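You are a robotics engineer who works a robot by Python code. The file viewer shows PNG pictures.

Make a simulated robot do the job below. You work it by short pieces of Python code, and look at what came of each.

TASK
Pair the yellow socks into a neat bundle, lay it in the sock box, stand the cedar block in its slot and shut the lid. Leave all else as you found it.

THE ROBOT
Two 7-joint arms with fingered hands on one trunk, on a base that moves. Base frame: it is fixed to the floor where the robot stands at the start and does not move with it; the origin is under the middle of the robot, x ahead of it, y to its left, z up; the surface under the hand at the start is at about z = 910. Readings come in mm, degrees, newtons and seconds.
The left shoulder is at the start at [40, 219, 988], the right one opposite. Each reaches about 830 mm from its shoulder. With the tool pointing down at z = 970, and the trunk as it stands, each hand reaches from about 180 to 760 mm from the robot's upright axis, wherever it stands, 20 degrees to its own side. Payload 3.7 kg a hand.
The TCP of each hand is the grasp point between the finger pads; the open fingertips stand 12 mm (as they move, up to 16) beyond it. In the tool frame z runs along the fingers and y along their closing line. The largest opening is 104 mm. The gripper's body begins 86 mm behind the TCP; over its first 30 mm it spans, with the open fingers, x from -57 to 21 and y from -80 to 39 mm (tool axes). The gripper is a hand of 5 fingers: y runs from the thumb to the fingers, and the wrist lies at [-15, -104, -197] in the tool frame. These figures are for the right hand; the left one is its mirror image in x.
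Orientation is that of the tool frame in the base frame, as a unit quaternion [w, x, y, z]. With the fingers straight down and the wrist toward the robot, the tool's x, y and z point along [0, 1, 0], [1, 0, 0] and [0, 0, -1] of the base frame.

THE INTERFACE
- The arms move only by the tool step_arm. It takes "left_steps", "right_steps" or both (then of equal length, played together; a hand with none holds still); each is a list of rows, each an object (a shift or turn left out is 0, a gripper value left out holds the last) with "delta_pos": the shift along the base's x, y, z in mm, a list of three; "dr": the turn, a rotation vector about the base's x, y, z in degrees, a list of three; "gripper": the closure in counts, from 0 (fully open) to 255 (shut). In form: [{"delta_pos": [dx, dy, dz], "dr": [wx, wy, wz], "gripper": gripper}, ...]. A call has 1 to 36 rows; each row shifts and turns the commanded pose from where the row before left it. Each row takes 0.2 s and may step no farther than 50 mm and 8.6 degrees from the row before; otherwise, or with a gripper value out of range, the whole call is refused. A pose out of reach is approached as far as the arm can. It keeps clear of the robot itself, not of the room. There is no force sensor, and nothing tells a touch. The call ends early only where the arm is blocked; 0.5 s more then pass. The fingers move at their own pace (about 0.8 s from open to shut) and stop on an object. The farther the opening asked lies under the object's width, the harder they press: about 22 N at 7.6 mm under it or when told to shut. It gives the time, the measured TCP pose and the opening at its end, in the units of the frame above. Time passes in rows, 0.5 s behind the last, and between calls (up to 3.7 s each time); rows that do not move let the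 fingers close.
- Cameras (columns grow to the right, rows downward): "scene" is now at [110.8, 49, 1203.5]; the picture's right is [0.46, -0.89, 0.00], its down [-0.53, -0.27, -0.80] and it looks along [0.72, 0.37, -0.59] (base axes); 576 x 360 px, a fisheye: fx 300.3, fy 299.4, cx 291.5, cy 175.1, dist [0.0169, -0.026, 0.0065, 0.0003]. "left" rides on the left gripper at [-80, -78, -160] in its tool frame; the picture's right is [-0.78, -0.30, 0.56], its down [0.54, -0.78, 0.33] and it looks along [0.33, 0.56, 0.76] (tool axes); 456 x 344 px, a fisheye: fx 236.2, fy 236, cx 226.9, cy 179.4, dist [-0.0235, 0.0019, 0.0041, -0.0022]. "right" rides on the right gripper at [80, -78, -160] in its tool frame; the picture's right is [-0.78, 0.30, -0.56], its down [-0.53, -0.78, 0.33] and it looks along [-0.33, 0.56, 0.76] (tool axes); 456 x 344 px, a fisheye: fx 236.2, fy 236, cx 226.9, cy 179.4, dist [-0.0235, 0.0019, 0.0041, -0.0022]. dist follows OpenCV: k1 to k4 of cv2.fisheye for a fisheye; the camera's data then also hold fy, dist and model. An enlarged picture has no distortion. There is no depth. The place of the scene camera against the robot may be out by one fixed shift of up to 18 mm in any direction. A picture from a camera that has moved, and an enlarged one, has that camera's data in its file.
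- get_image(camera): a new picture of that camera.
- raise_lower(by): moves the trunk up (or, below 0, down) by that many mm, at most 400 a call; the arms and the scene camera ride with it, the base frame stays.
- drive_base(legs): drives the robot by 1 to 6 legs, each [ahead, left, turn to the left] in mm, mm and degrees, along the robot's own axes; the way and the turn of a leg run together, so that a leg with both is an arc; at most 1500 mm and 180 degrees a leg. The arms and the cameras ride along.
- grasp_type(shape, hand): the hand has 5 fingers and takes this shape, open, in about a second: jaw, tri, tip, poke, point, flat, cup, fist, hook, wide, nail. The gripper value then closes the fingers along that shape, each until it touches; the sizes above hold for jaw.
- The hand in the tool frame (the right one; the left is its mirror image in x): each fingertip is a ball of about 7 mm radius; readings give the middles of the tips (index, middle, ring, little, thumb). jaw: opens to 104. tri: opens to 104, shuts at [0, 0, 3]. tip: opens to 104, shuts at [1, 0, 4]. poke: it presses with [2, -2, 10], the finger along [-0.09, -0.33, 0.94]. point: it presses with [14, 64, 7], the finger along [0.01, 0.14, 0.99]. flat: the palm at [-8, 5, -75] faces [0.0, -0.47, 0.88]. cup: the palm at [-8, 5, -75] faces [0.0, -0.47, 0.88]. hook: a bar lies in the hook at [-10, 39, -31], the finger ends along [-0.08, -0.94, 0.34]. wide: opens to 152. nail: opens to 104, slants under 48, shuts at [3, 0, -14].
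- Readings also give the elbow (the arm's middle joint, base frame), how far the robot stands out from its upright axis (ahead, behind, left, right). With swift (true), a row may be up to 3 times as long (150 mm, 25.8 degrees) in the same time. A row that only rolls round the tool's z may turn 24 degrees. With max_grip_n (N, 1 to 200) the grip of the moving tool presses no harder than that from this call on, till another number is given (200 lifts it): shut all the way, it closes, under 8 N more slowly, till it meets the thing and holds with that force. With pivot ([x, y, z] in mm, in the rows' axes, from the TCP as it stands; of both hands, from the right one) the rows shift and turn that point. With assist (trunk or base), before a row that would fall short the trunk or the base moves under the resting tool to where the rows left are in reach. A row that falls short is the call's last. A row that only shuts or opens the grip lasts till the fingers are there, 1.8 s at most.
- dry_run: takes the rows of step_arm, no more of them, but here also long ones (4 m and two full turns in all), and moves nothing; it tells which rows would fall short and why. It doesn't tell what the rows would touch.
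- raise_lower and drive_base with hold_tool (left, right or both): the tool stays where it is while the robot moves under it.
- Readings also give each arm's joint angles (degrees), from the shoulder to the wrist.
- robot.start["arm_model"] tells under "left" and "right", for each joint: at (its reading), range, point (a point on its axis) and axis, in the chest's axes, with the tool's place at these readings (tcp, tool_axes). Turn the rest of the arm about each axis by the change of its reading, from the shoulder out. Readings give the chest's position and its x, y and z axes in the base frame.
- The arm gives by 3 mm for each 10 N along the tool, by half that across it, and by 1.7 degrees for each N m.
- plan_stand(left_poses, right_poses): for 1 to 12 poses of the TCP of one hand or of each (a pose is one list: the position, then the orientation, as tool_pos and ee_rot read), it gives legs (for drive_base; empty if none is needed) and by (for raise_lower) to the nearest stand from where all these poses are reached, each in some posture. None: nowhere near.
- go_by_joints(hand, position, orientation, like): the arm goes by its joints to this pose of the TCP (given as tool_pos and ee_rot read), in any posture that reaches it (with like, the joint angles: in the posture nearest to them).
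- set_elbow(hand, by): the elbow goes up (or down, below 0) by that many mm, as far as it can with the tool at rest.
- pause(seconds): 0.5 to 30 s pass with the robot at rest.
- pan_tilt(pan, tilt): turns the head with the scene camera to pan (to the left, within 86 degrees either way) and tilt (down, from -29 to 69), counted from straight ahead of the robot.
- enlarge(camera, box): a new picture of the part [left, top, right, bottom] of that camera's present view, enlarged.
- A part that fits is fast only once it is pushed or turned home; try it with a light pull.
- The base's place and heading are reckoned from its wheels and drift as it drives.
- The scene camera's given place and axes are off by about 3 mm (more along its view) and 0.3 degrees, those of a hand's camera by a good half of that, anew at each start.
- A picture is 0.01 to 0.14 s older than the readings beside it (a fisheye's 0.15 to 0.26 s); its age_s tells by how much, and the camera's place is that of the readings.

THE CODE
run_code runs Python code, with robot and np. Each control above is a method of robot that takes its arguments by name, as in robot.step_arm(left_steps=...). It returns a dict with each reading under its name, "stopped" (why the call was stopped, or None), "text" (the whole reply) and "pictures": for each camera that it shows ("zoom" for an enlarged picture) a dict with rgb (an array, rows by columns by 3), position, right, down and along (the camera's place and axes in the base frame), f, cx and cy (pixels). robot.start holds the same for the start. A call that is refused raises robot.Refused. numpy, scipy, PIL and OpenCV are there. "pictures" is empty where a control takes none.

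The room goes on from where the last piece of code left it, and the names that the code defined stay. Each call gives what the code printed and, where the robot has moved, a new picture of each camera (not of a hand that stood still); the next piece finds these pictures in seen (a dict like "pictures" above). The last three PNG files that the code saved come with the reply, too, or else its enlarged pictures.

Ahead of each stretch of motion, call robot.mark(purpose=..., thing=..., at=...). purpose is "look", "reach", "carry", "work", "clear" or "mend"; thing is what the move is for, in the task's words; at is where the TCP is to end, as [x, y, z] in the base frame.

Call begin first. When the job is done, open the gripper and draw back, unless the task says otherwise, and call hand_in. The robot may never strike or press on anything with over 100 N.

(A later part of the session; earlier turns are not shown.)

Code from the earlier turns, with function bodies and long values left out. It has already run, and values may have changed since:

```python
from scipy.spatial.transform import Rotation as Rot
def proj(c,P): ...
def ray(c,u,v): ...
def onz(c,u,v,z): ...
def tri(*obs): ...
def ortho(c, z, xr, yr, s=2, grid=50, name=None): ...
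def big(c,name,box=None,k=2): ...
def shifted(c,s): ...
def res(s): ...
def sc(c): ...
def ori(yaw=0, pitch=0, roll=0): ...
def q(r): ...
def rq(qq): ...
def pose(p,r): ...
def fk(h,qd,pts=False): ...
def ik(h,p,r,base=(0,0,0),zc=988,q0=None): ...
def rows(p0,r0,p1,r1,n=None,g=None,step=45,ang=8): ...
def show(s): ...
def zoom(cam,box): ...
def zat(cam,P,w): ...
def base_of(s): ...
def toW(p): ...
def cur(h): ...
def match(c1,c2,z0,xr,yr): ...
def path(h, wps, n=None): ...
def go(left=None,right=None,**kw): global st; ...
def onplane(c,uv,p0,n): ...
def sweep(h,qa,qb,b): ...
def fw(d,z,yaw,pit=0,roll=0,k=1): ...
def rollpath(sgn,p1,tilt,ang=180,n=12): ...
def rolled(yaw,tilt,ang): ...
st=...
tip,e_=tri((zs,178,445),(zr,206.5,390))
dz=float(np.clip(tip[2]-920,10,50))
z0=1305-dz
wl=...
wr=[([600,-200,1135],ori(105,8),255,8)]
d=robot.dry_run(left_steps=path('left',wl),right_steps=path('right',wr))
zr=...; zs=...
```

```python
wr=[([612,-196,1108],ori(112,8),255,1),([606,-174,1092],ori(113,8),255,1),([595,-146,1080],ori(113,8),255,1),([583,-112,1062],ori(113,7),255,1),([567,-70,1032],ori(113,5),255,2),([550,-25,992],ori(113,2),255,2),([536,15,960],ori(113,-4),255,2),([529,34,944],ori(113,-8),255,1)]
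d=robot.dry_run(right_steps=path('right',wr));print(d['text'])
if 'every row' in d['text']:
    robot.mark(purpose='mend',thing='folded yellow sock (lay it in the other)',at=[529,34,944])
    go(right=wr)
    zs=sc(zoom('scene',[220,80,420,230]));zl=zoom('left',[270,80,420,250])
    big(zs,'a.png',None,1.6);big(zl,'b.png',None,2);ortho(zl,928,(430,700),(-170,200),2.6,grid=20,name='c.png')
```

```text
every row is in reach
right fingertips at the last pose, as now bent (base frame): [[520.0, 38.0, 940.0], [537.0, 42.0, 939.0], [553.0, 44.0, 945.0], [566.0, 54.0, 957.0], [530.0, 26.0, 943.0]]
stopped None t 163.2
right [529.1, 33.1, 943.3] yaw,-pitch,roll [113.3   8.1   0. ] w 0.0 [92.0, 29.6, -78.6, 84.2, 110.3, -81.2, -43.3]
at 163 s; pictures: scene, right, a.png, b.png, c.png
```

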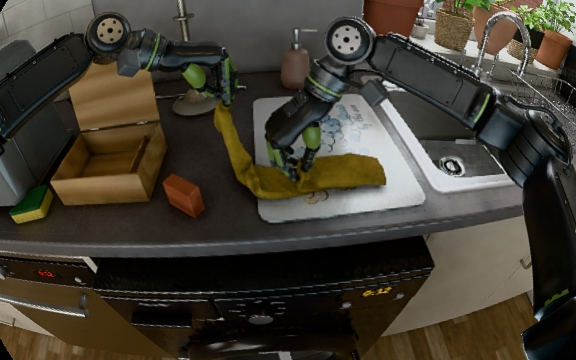

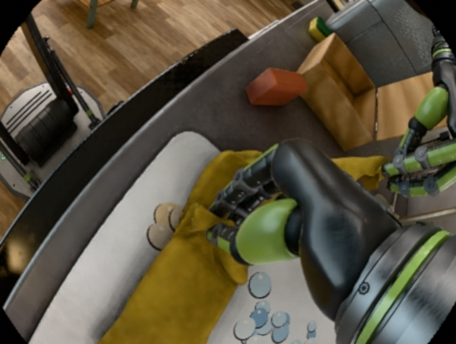

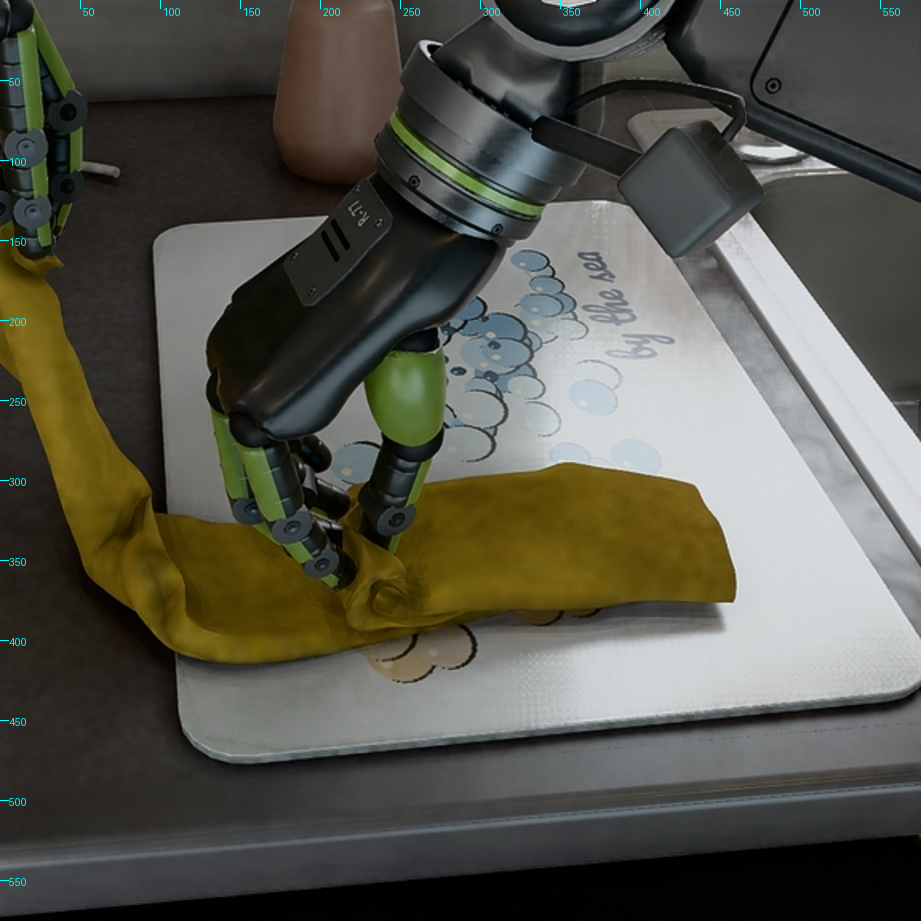

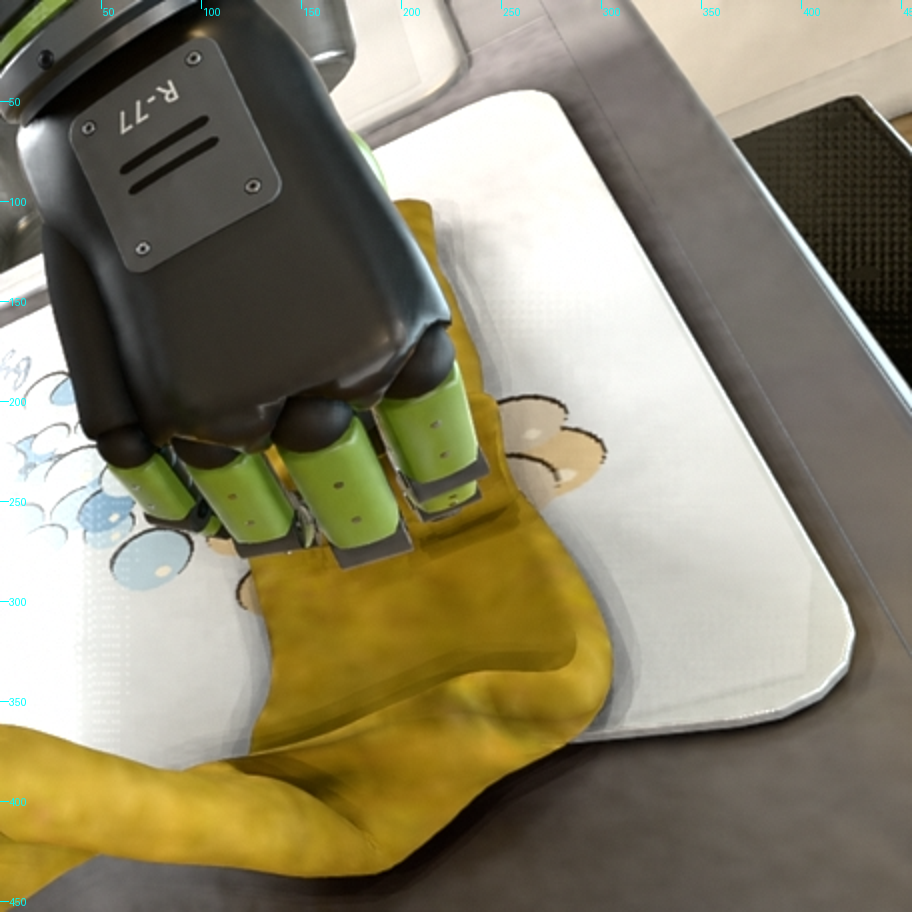

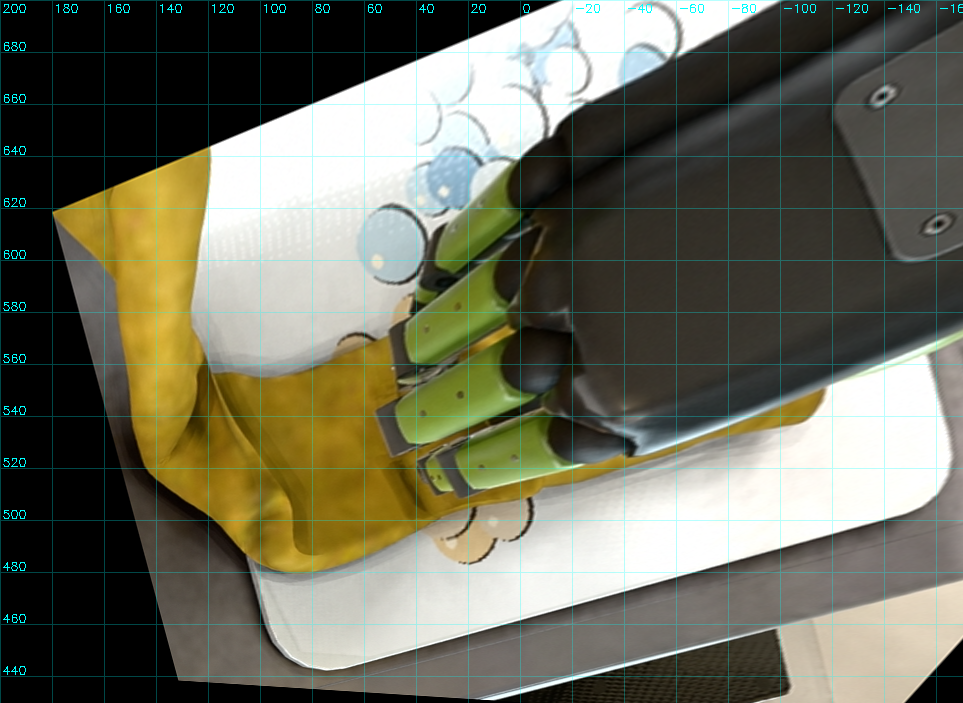

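```python
u=np.array([-0.39,0.92,0]);P0=np.array([531,34,0.])
def sp(s,z,pit,k): return (P0+u*s+[0,0,z],ori(113,pit),255,k)
wr=[sp(-25,966,-3,1),sp(-110,1053,6,3),sp(-78,1067,6,2),sp(-25,1012,3,2),sp(22,964,-3,2),sp(45,943,-8,1)]
d=robot.dry_run(right_steps=path('right',wr));print(d['text'])
if 'every row' in d['text']:
    robot.mark(purpose='mend',thing='folded yellow sock (seat its fold in the heel)',at=[513,75,943])
    go(right=wr)
    zs=sc(zoom('scene',[210,90,400,230]));zl=zoom('left',[280,100,420,250])
    big(zs,'a.png',None,1.6);big(zl,'b.png',None,2);ortho(zl,928,(430,700),(-170,200),2.6,grid=20,name='c.png')
```

```text
every row is in reach
right fingertips at the last pose, as now bent (base frame): [[504.0, 80.0, 940.0], [521.0, 84.0, 939.0], [537.0, 86.0, 945.0], [551.0, 96.0, 956.0], [515.0, 68.0, 943.0]]
stopped None t 165.8
right [509.4, 75.6, 942.4] yaw,-pitch,roll [ 1.129e+02  8.200e+00 -1.000e-01] w 0.0 [94.0, 24.1, -81.4, 83.6, 110.2, -77.7, -38.7]
at 166 s; pictures: scene, right, a.png, b.png, c.png
```

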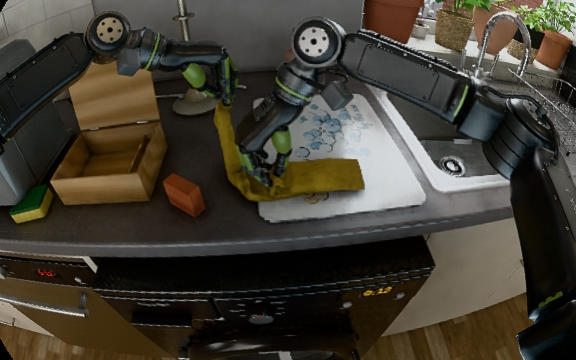

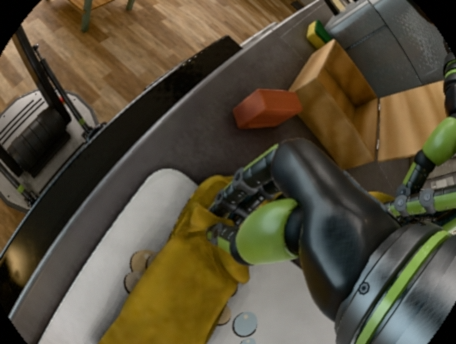

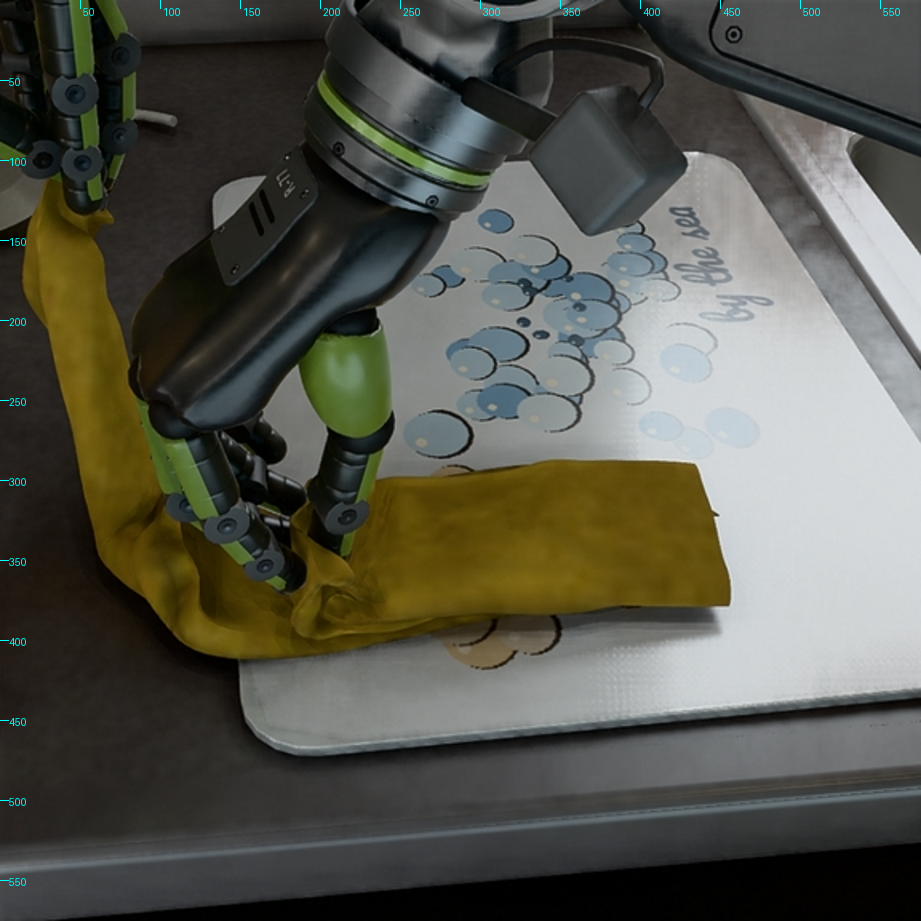

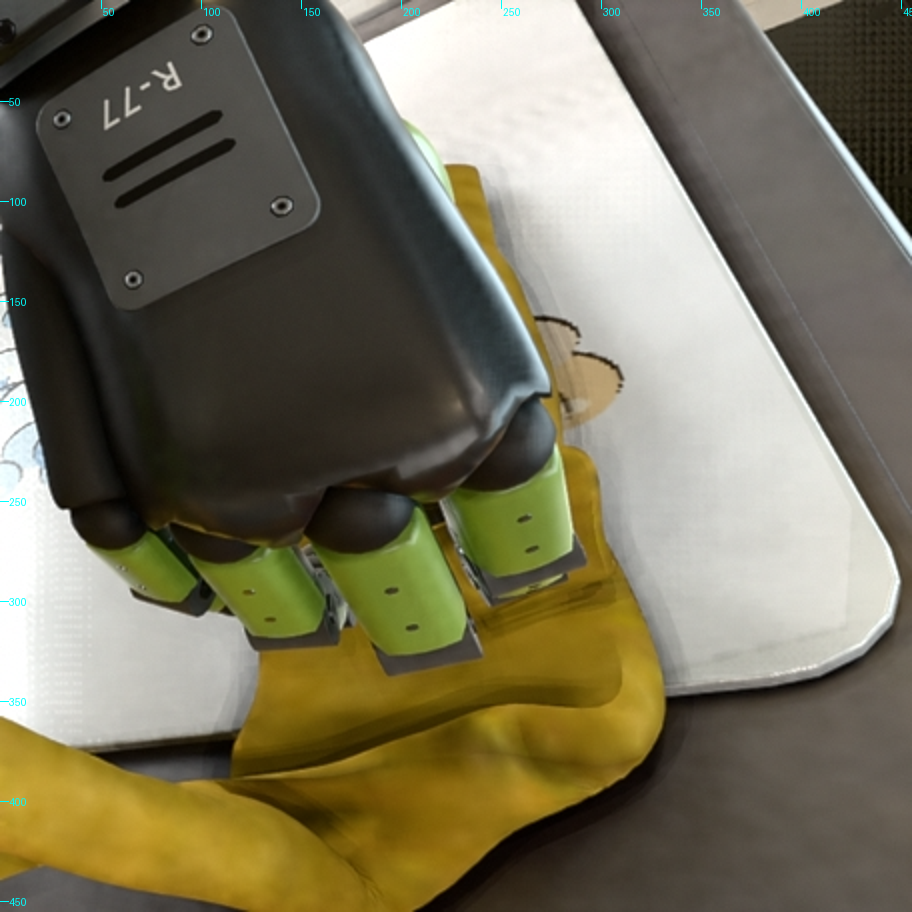

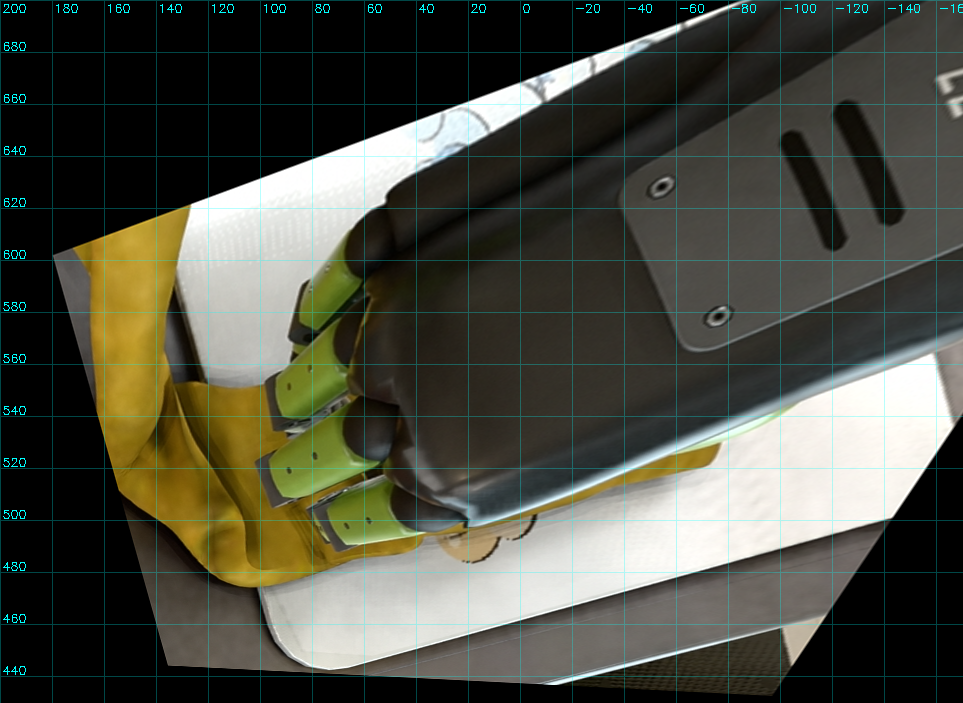

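```python
pr,rr=cur('right')
wr=[(pr+u*5+[0,0,1],rr,205,1),(pr+u*14+[0,0,2],rr,180,1),(pr+u*26+[0,0,8],ori(113,-5),180,1),(pr+u*28+[0,0,35],ori(113,0),170,1),([540,20,1030],ori(108,8),140,3),([560,-170,1090],ori(95,15),125,5)]
d=robot.dry_run(right_steps=path('right',wr));print(d['text'])
if 'every row' in d['text']:
    robot.mark(purpose='clear',thing='yellow socks',at=[560,-170,1090])
    go(right=wr)
    zs=sc(zoom('scene',[210,90,390,230]));zl=zoom('left',[270,90,430,260])
    big(zs,'a.png',None,1.6);big(zl,'b.png',None,2);ortho(zl,930,(430,700),(-170,200),2.6,grid=20,name='c.png')
```

```text
every row is in reach
right fingertips at the last pose, as now bent (base frame): [[556.0, -162.0, 1090.0], [573.0, -163.0, 1089.0], [590.0, -168.0, 1092.0], [606.0, -168.0, 1104.0], [563.0, -176.0, 1087.0]]
stopped None t 169.3
right [563.8, -171.7, 1093.1] yaw,-pitch,roll [ 95.2 -15.    0. ] w 52.2 [95.1, 60.2, -62.4, 79.7, 130.3, -90.3, -48.4]
at 169 s; pictures: scene, right, a.png, b.png, c.png
```

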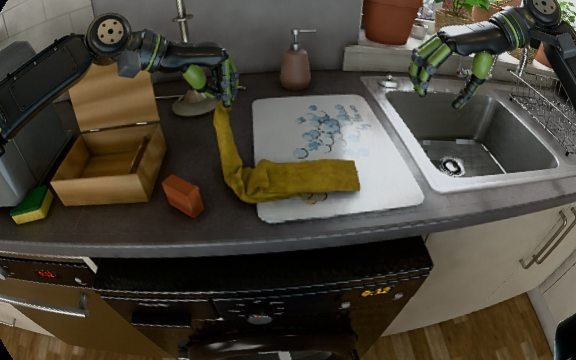

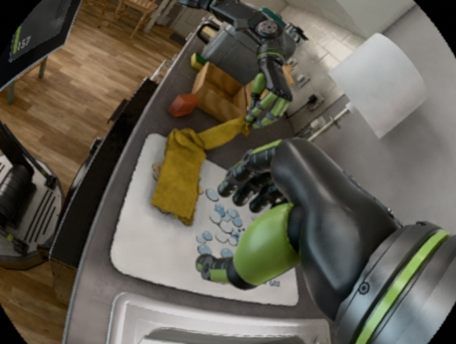

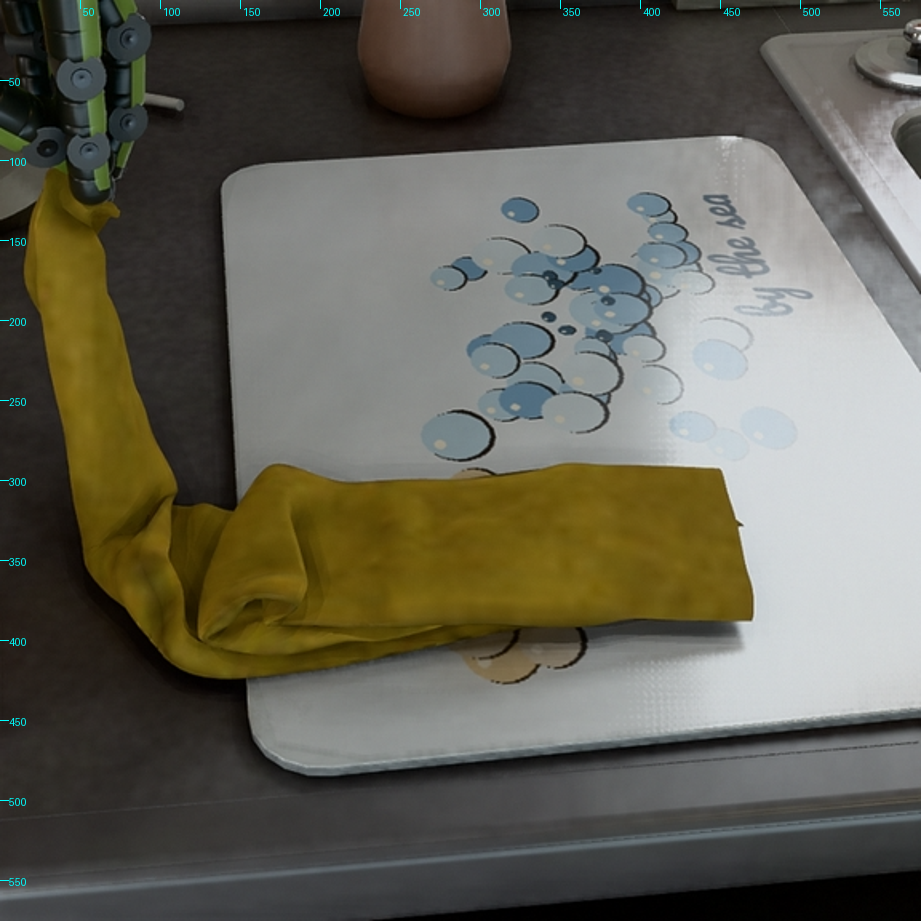

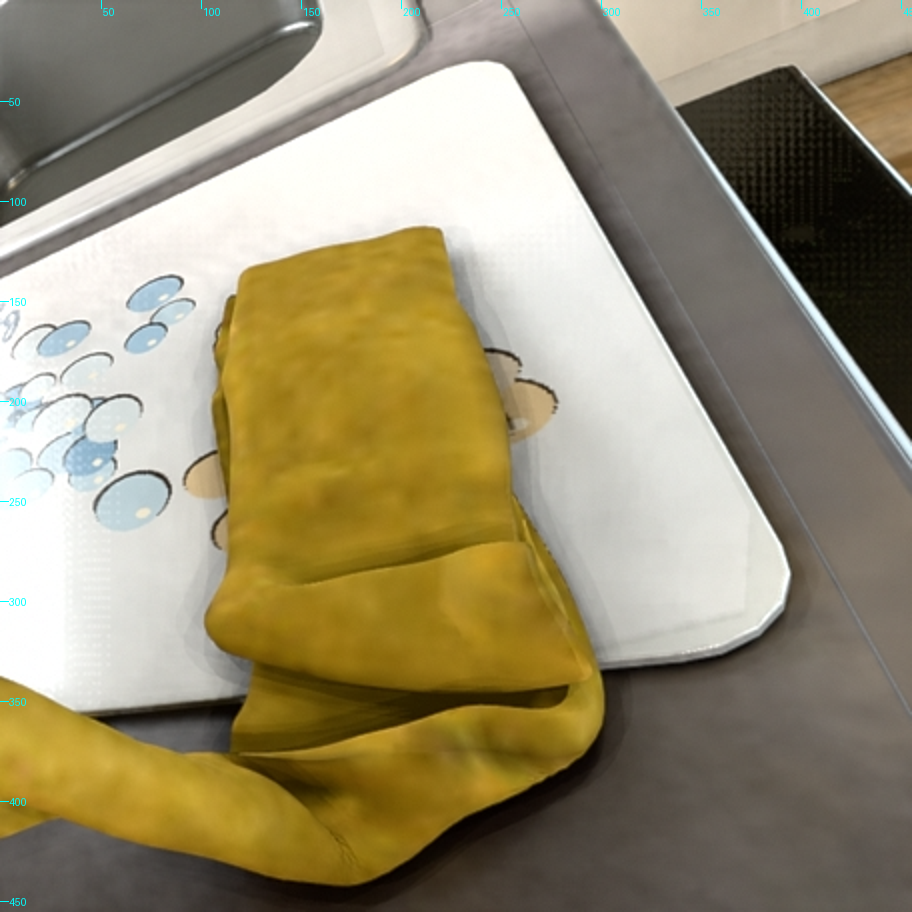

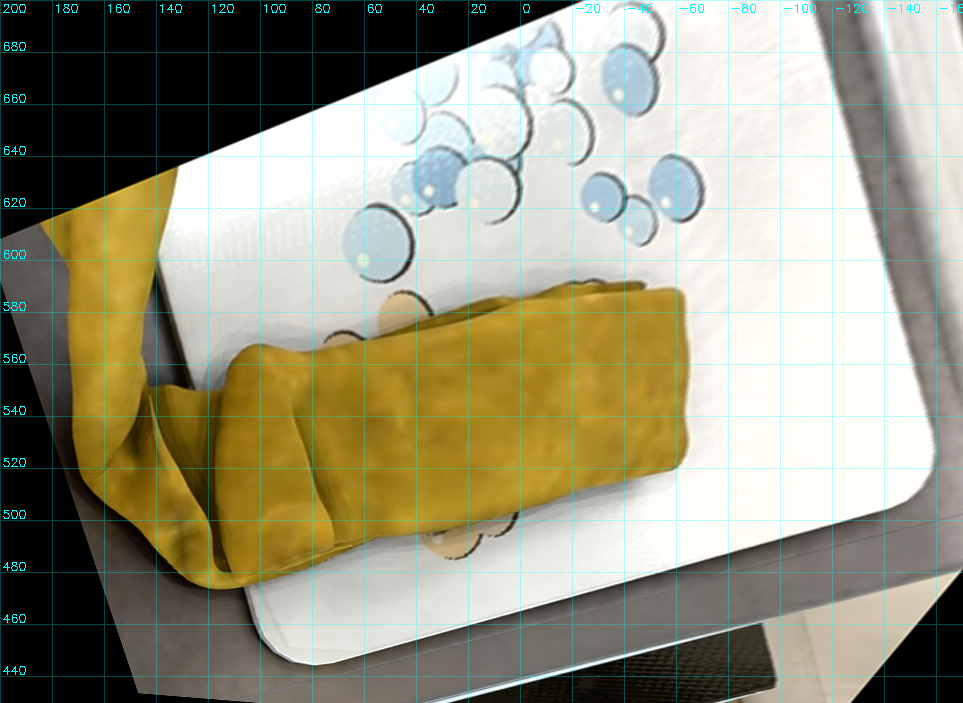

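```python
B,ZC=base_of(st)
zr=zoom('right',[190,80,290,180]);zl=zoom('left',[205,200,315,300])
big(zr,'a.png',None,2);big(zl,'b.png',None,2)
def tw(az,tilt,yaw):
    # fingers point to azimuth az, tilted; net twist about vertical = yaw
    ax=np.array([np.sin(np.radians(az)),-np.cos(np.radians(az)),0])
    return Rot.from_rotvec(ax*np.radians(tilt))*ori(yaw,0)
print(tw(-52,20,-52).as_quat().round(3),ori(-52,20).as_quat().round(3))
for P in ([555,125,1085],[578,-35,962]):
  for az,tilt in [(-10,35),(-10,55),(-40,45),(20,45),(-40,65),(-70,60)]:
    qq=st['left_joint angles'];best=None
    for yaw in range(-52,-290,-15):
        q2,e_=ik('left',P,tw(az,tilt,yaw),B,ZC,qq)
        if e_>1:break
        qq=q2;best=yaw
    r=tw(az,tilt,best or -52)
    print(P,az,tilt,best,qq,'wrist',(P+r.apply([15,-104,-197])).round(),'cam',(P+r.apply([-80,-78,-160])).round())
```

```text
[0.931 0.321 0.057 0.164] [0.931 0.321 0.057 0.164]
[555, 125, 1085] -10 35 -217 [ 116.    5.  -89.   66.   99. -112. -167.] wrist [ 502.   73. 1296.] cam [ 556.  161. 1277.]
[555, 125, 1085] -10 55 -277 [ 156.   -5. -137.  109.   87.  -57. -170.] wrist [ 373.   51. 1190.] cam [ 461.   67. 1246.]
[555, 125, 1085] -40 45 -202 [ 108.   16.  -77.   67.  111. -104. -163.] wrist [ 516.  181. 1298.] cam [ 560.  252. 1233.]
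[555, 125, 1085] 20 45 -232 [ 124.   -4. -105.   74.   91. -113. -167.] wrist [ 471.  -16. 1237.] cam [ 532.   64. 1269.]
[555, 125, 1085] -40 65 -217 [  95.   27.  -62.   92.   92.  -92. -167.] wrist [ 446.  204. 1263.] cam [ 522.  263. 1219.]
[555, 125, 1085] -70 60 -187 [  97.   13.  -65.   41.  129. -113. -170.] wrist [ 588.  286. 1236.] cam [ 601.  308. 1134.]
[578, -35, 962] -10 35 -202 [ 102.  -20.  -87.   44.   94. -103. -150.] wrist [ 540.  -65. 1180.] cam [ 573.   29. 1146.]
[578, -35, 962] -10 55 -277 [ 117.  -20. -116.   86.   66.  -91. -165.] wrist [ 396. -109. 1067.] cam [ 484.  -93. 1123.]
[578, -35, 962] -40 45 -232 [ 109.   -6.  -99.   70.  102.  -81. -170.] wrist [ 501.  -18. 1171.] cam [ 582.   43. 1141.]
[578, -35, 962] 20 45 -157 [ 106.  -16.  -94.   54.  100.  -88. -103.] wrist [ 520.  -66. 1175.] cam [ 492.   23. 1127.]
[578, -35, 962] -40 65 -277 [ 143.  -21. -140.  102. -113.   32.   48.] wrist [ 394.   -5. 1085.] cam [ 488.   12. 1129.]
[578, -35, 962] -70 60 -187 [  83.   -4.  -61.   41.  114.  -97. -169.] wrist [ 611.  126. 1113.] cam [ 624.  148. 1011.]
at 169 s; pictures: a.png, b.png
```

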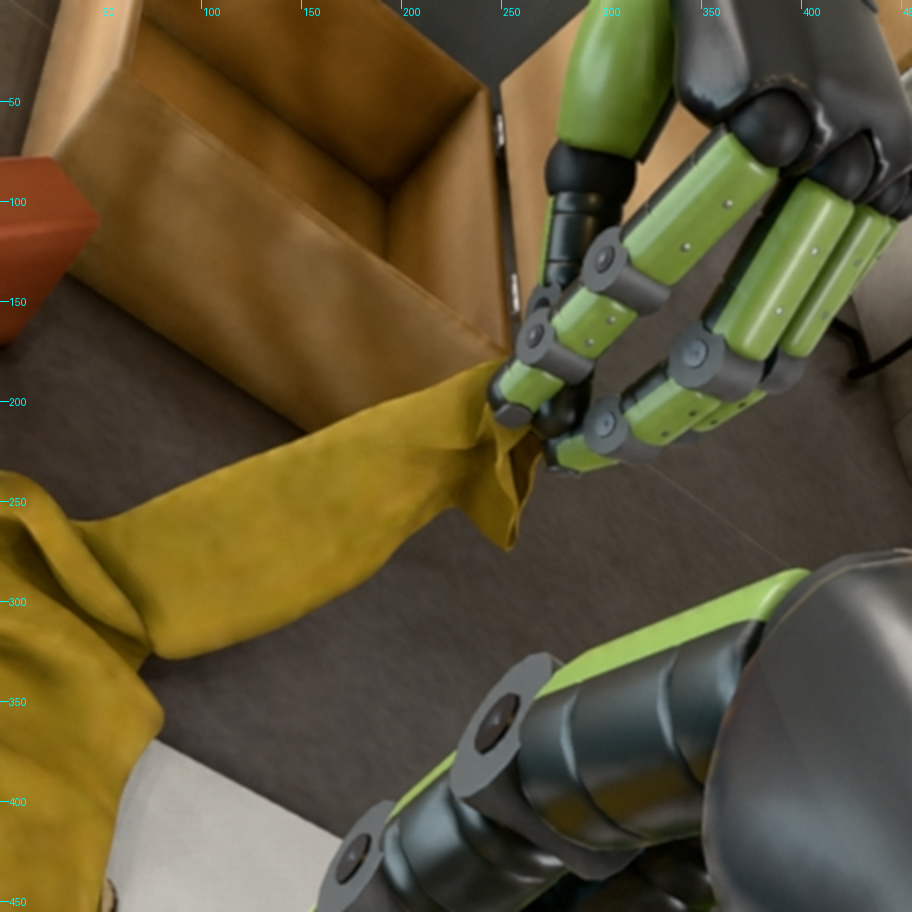

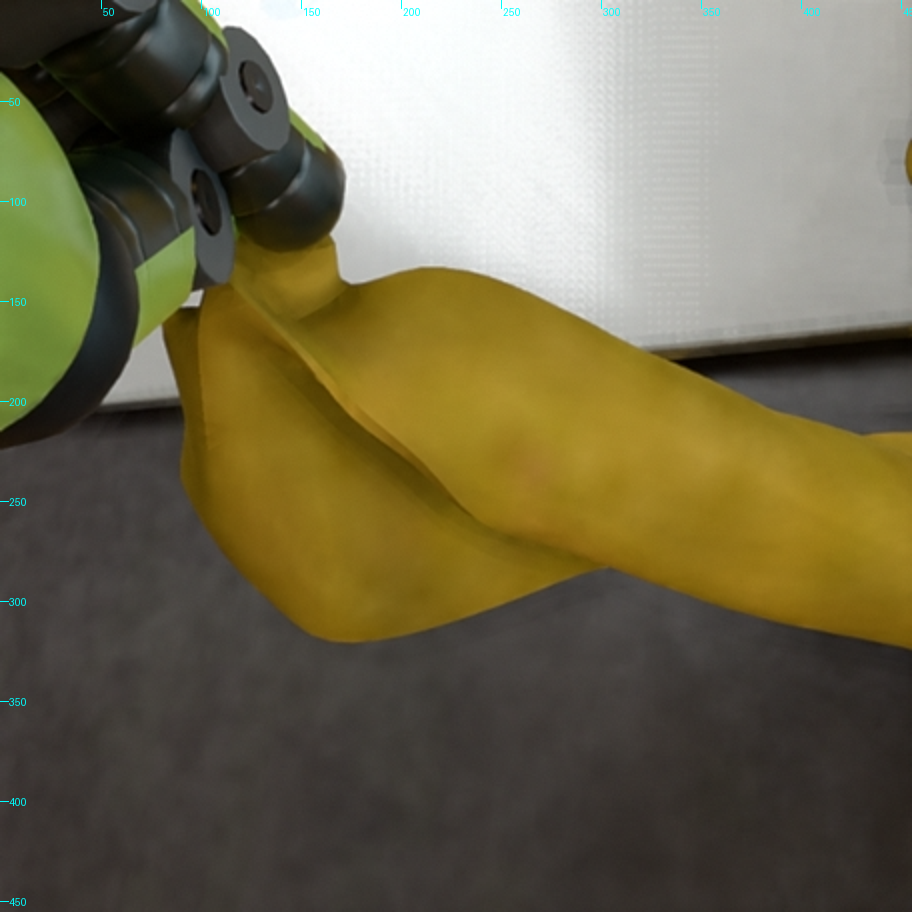

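```python
pl,rl=cur('left');wl=[]
for i in range(1,11):
    t=i/10
    wl.append((pl+(np.array([556,110,1075])-pl)*t,tw(-52+22*t,20+24*min(1,1.5*t),-52-158*t),255,2))
d=robot.dry_run(left_steps=path('left',wl));print(d['text'])
if 'every row' in d['text']:
    robot.mark(purpose='work',thing='yellow socks (fold the outer leg over)',at=[556,110,1075])
    go(left=wl)
    zs=sc(zoom('scene',[200,60,380,220]));zr=zoom('right',[140,80,290,230])
    big(zs,'a.png',None,1.6);big(zr,'b.png',None,2)
```

```text
every row is in reach
left fingertips at the last pose, as now bent (base frame): [[562.0, 112.0, 1077.0], [550.0, 99.0, 1067.0], [541.0, 85.0, 1076.0], [526.0, 76.0, 1084.0], [551.0, 105.0, 1075.0]]
stopped None t 173.8
left [555.7, 109.6, 1075.1] yaw,-pitch,roll [1.498e+02 4.400e+01 1.000e-01] w 0.0 [111.9, 14.1, -82.6, 73.3, 105.2, -101.0, -161.8]
at 174 s; pictures: scene, left, a.png, b.png
```

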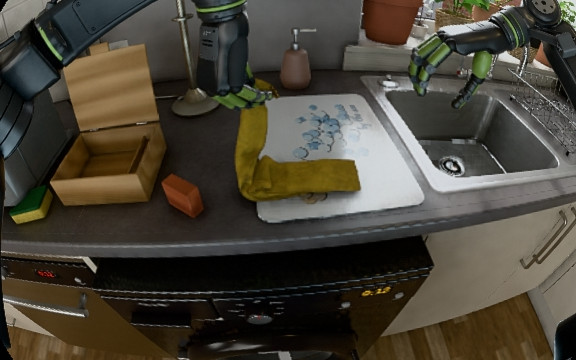

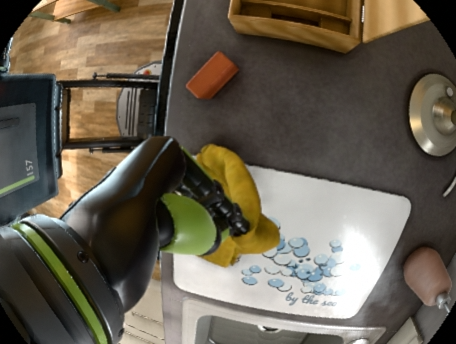

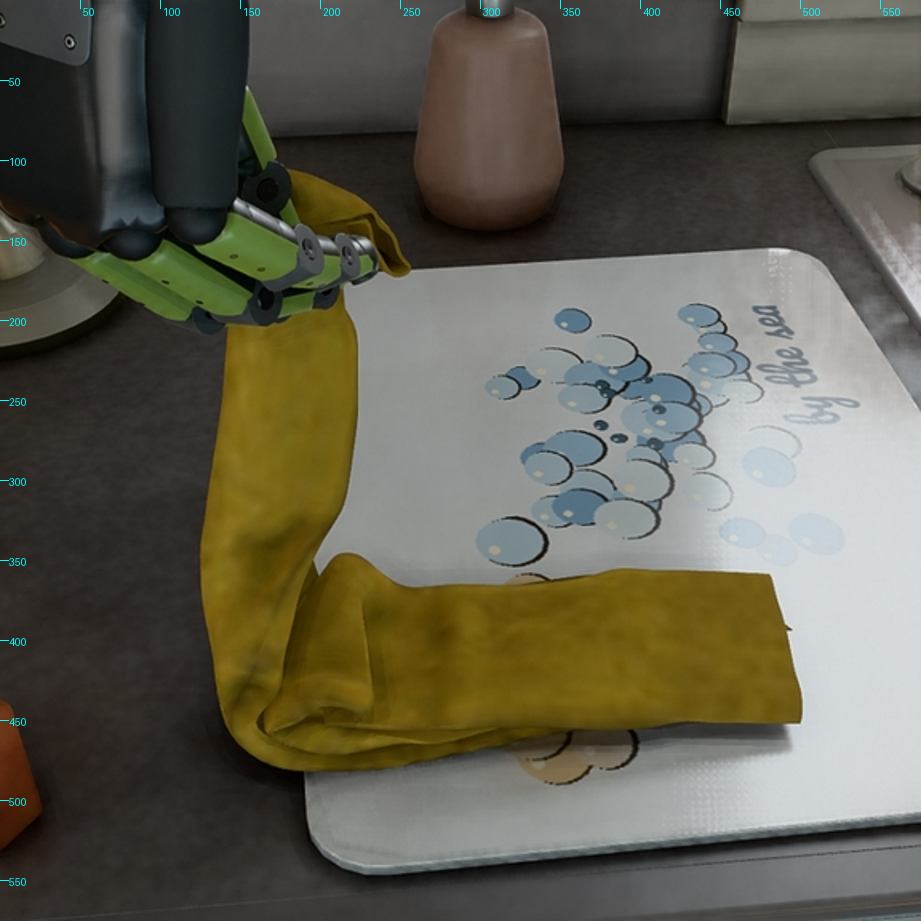

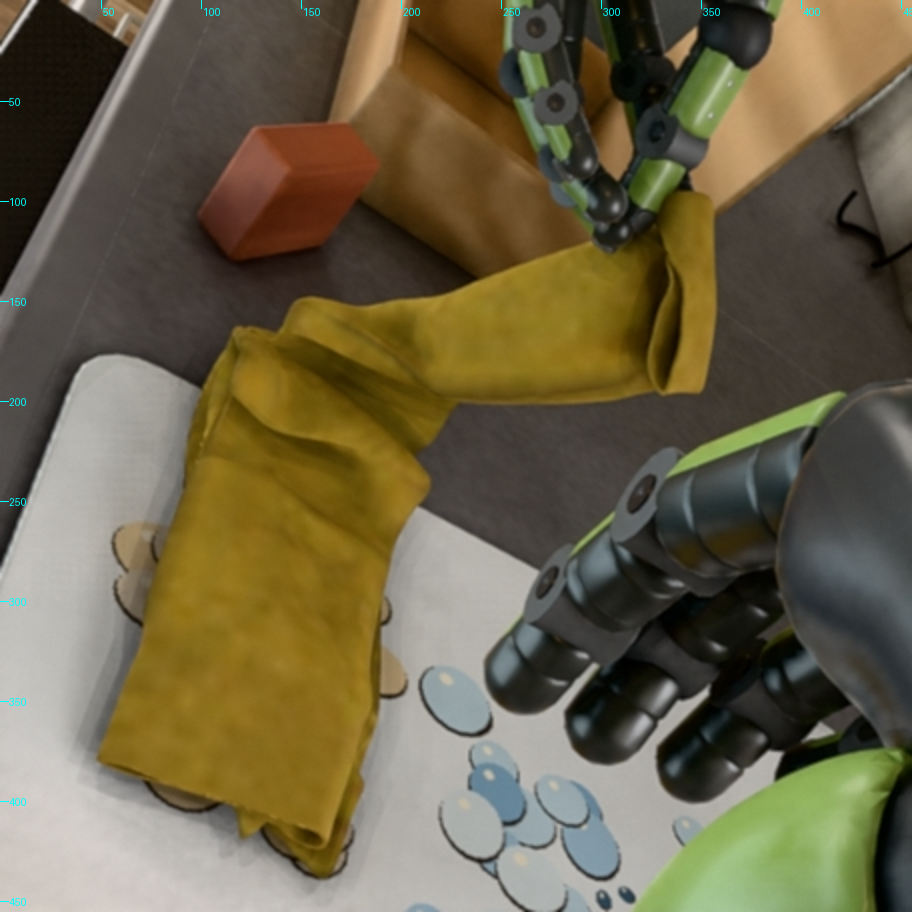

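```python
pl,rl=cur('left');wl=[]
for i in range(1,6):
    t=i/5
    wl.append((pl+(np.array([634,84,1062])-pl)*t,tw(-30+20*min(1,1.3*t),44+12*min(1,1.5*t),-210-62*t),255,2))
d=robot.dry_run(left_steps=path('left',wl));print(d['text'])
if 'every row' in d['text']:
    robot.mark(purpose='work',thing='yellow socks (fold the outer leg over)',at=[634,84,1062])
    go(left=wl)
    zs=sc(zoom('scene',[200,60,380,220]));zr=zoom('right',[140,90,300,250])
    big(zs,'a.png',None,1.6);big(zr,'b.png',None,2)
```

```text
left hand would fall short: row 9, 10 (row 9: joint 7 at its end (1 is at the shoulder); short by 5.0 mm and 4.0 degrees; another posture of the arm reaches the last pose; with assist the robot looks for a place from which the rows are in reach)
left fingertips at the last pose, as now bent (base frame): [[635.0, 76.0, 1068.0], [633.0, 87.0, 1049.0], [617.0, 82.0, 1040.0], [599.0, 84.0, 1034.0], [631.0, 86.0, 1059.0]]
at 174 s; pictures: scene
```

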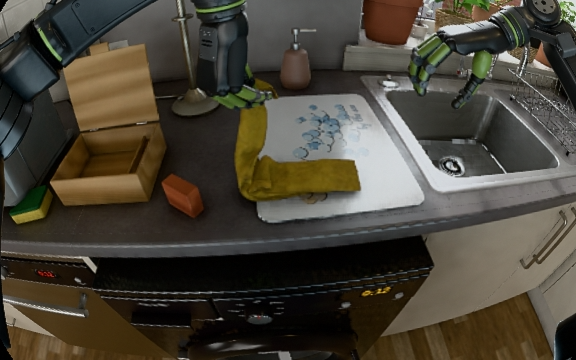

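```python
wl=[]
for i in range(1,6):
    t=i/5
    wl.append((pl+(np.array([632,84,1062])-pl)*t,tw(-30+18*min(1,1.3*t),44+14*min(1,1.5*t),-210-50*t),255,2))
d=robot.dry_run(left_steps=path('left',wl));print(d['text'])
if 'every row' in d['text']:
    robot.mark(purpose='work',thing='yellow socks (fold the outer leg over)',at=[632,84,1062])
    go(left=wl)
    zs=sc(zoom('scene',[200,60,380,220]));zr=zoom('right',[140,90,300,250])
    big(zs,'a.png',None,1.6);big(zr,'b.png',None,2)
```

```text
every row is in reach
left fingertips at the last pose, as now bent (base frame): [[634.0, 78.0, 1069.0], [631.0, 84.0, 1049.0], [616.0, 75.0, 1041.0], [597.0, 75.0, 1035.0], [628.0, 84.0, 1058.0]]
stopped None t 176.9
left [630.6, 81.8, 1063.4] yaw,-pitch,roll [ 90.3  18.8 -55.9] w 0.0 [125.6, 0.4, -113.7, 84.9, 76.2, -80.2, -172.1]
at 177 s; pictures: scene, left, a.png, b.png
```

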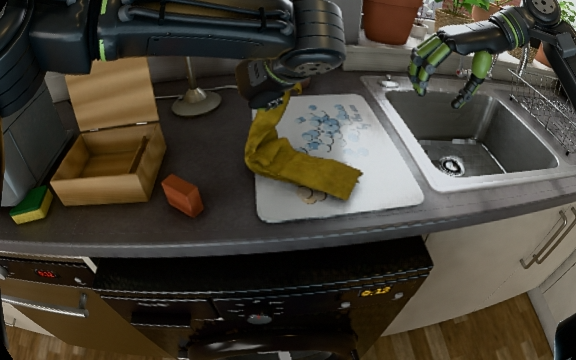

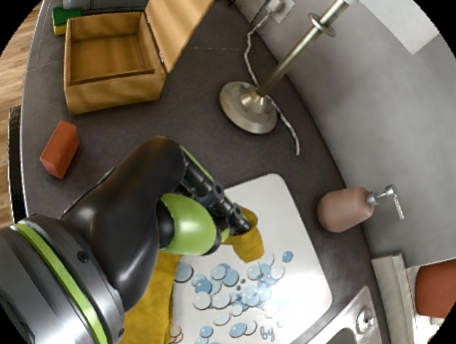

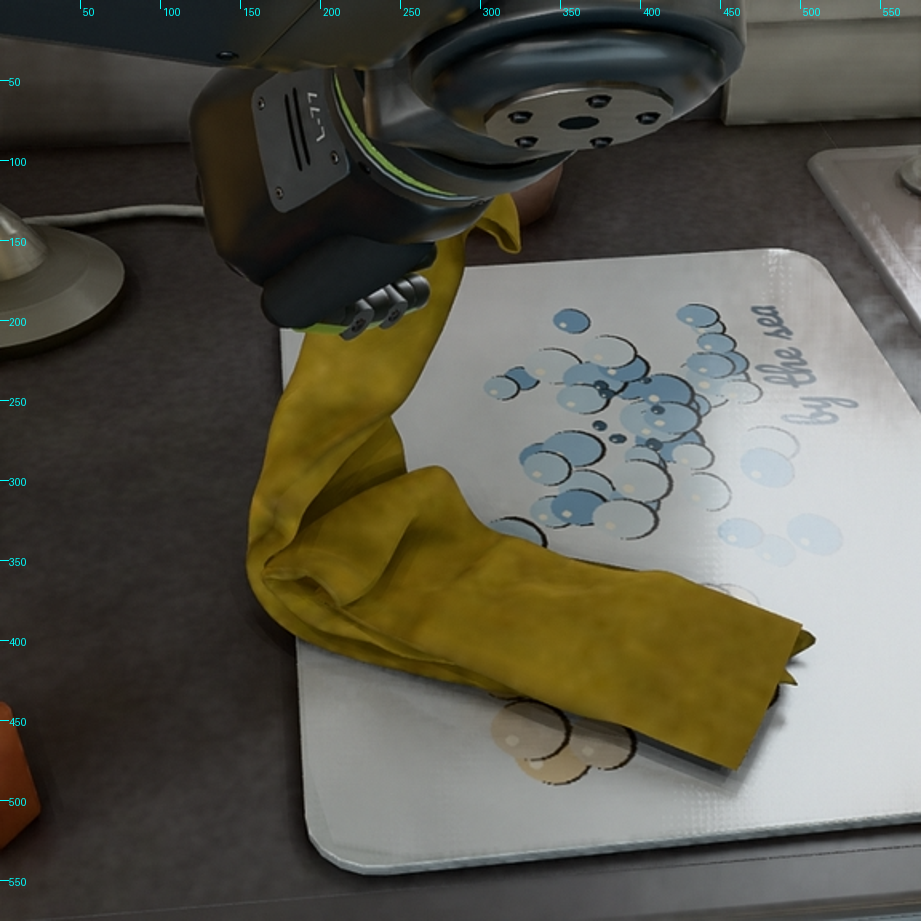

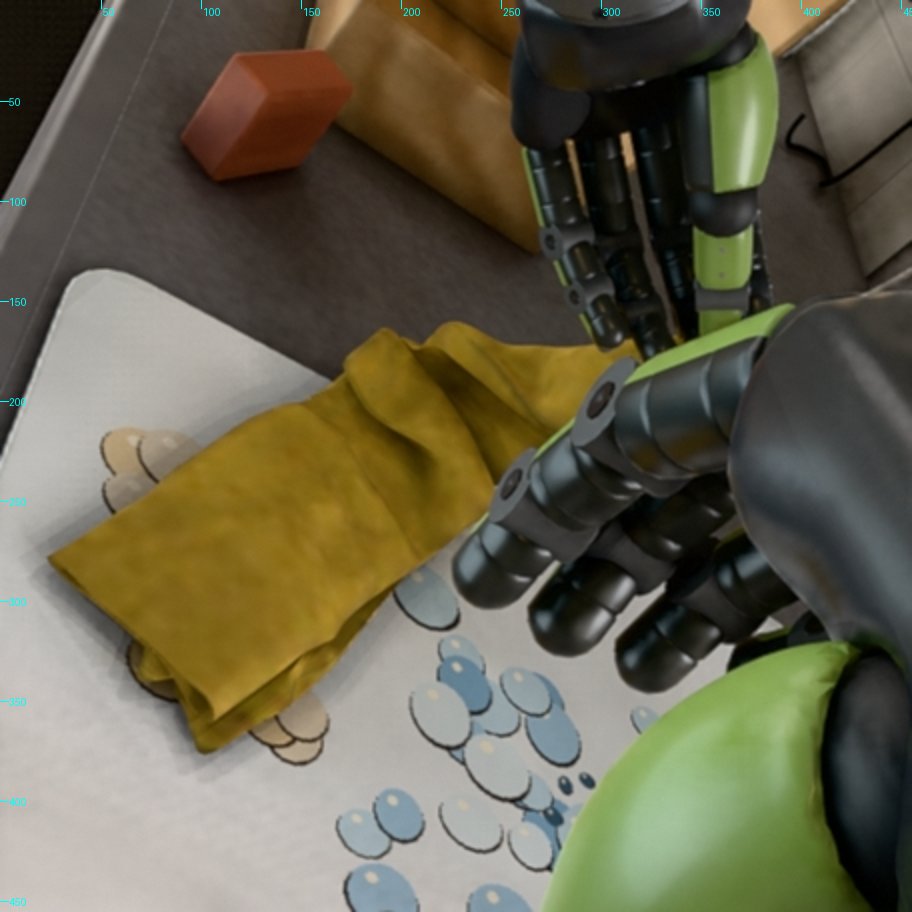

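```python
for n,a,b_ in [('cuff near',(461,481),(24,280)),('cuff far',(502,390),(105,357)),('heel corner',(165,358),(192,164))]:
    print(n,tri((zs,*a),(zr,*b_)))
ortho(zs,932,(440,720),(-120,220),2.8,grid=20,name='a.png');ortho(zr,932,(440,720),(-120,220),2.8,grid=20,name='b.png')
```

```text
cuff near (array([497.8, -51.1, 918.3]), [1.6, 1.6])
cuff far (array([561.7, -73.2, 930.5]), [2.4, 2.4])
heel corner (array([547.2, 124.1, 943.2]), [2.2, 2.2])
at 177 s; pictures: a.png, b.png
```

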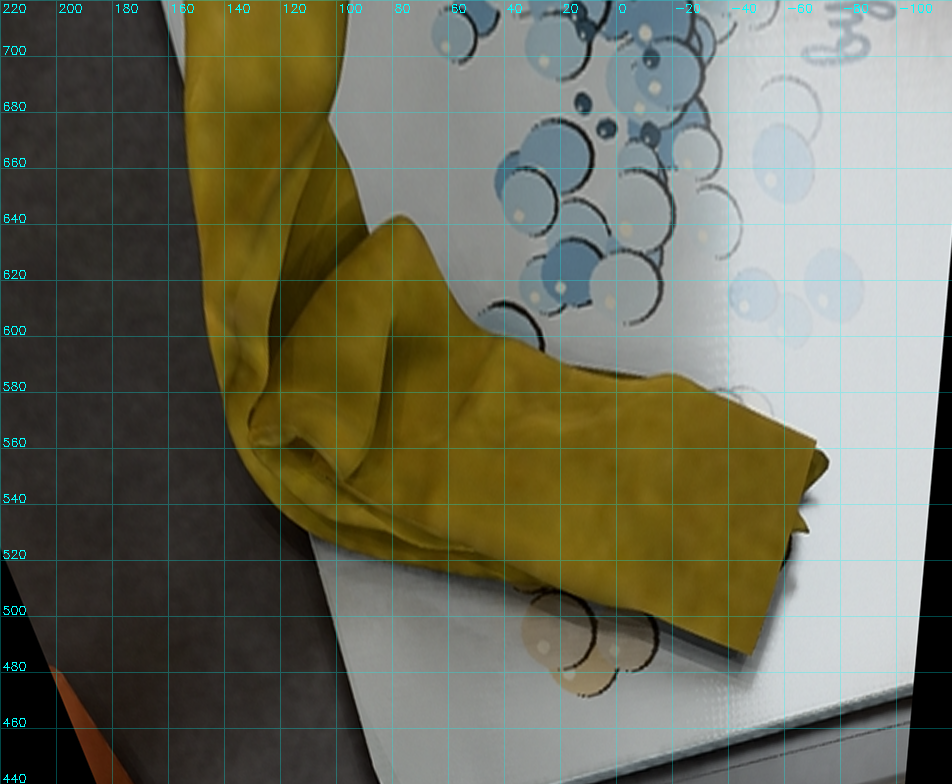

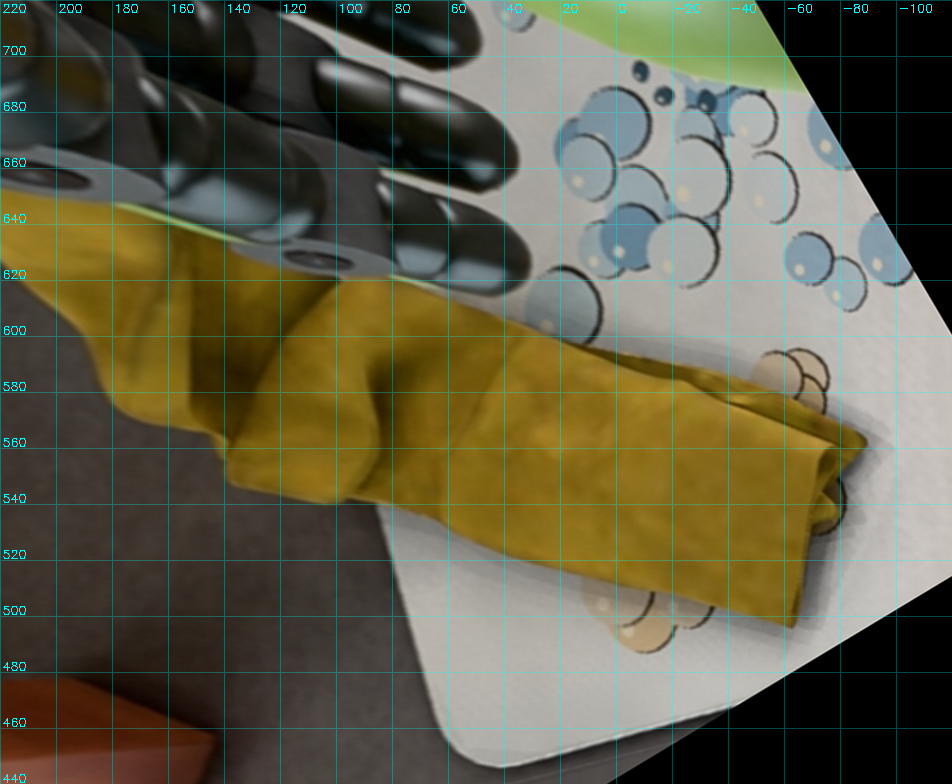

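```python
wl=[([578,35,1056],tw(-20,55,-250),255,3),([545,-3,1022],tw(-30,51,-238),255,2),([533,-20,996],tw(-38,48,-228),255,2),([548,-36,975],tw(-40,47,-224),255,1),([564,-46,962],tw(-40,46,-220),255,1)]
d=robot.dry_run(left_steps=path('left',wl));print(d['text'])
if 'every row' in d['text']:
    robot.mark(purpose='work',thing='yellow socks (fold the outer leg over)',at=[564,-46,962])
    go(left=wl)
    zs=sc(zoom('scene',[230,90,400,230]));zr=zoom('right',[110,120,270,280]);zl=zoom('left',[150,110,320,290])
    big(zs,'a.png',None,1.6);big(zr,'b.png',None,2);big(zl,'c.png',None,2)
```

```text
every row is in reach
left fingertips at the last pose, as now bent (base frame): [[572.0, -44.0, 967.0], [558.0, -54.0, 952.0], [547.0, -66.0, 961.0], [530.0, -72.0, 969.0], [560.0, -47.0, 959.0]]
Traceback (most recent call last):
  File "code74", line 5, in <module>
    go(left=wl)
    ~~^^^^^^^^^
  File "code20", line 12, in go
    st=robot.step_arm(**a,**kw)
Refused: row 4 steps farther than a row can; nothing moved
at 177 s; pictures: scene
```

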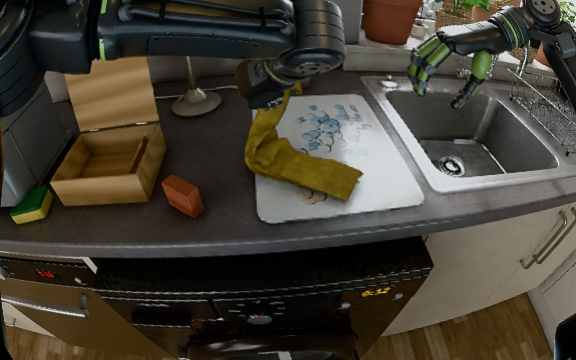

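```python
wl=[(a,b_,g,None) for a,b_,g,k in wl]
robot.mark(purpose='work',thing='yellow socks (fold the outer leg over)',at=[564,-46,962])
go(left=wl)
zs=sc(zoom('scene',[230,90,400,230]));zr=zoom('right',[110,120,270,280]);zl=zoom('left',[150,110,320,290])
big(zs,'a.png',None,1.6);big(zr,'b.png',None,2);big(zl,'c.png',None,2)
```

```text
stopped None t 179.6
left [562.7, -43.7, 961.5] yaw,-pitch,roll [139.9  45.9  -0.2] w 0.0 [106.6, -3.7, -94.3, 70.9, 104.2, -81.9, -160.2]
at 180 s; pictures: scene, left, a.png, b.png, c.png
```

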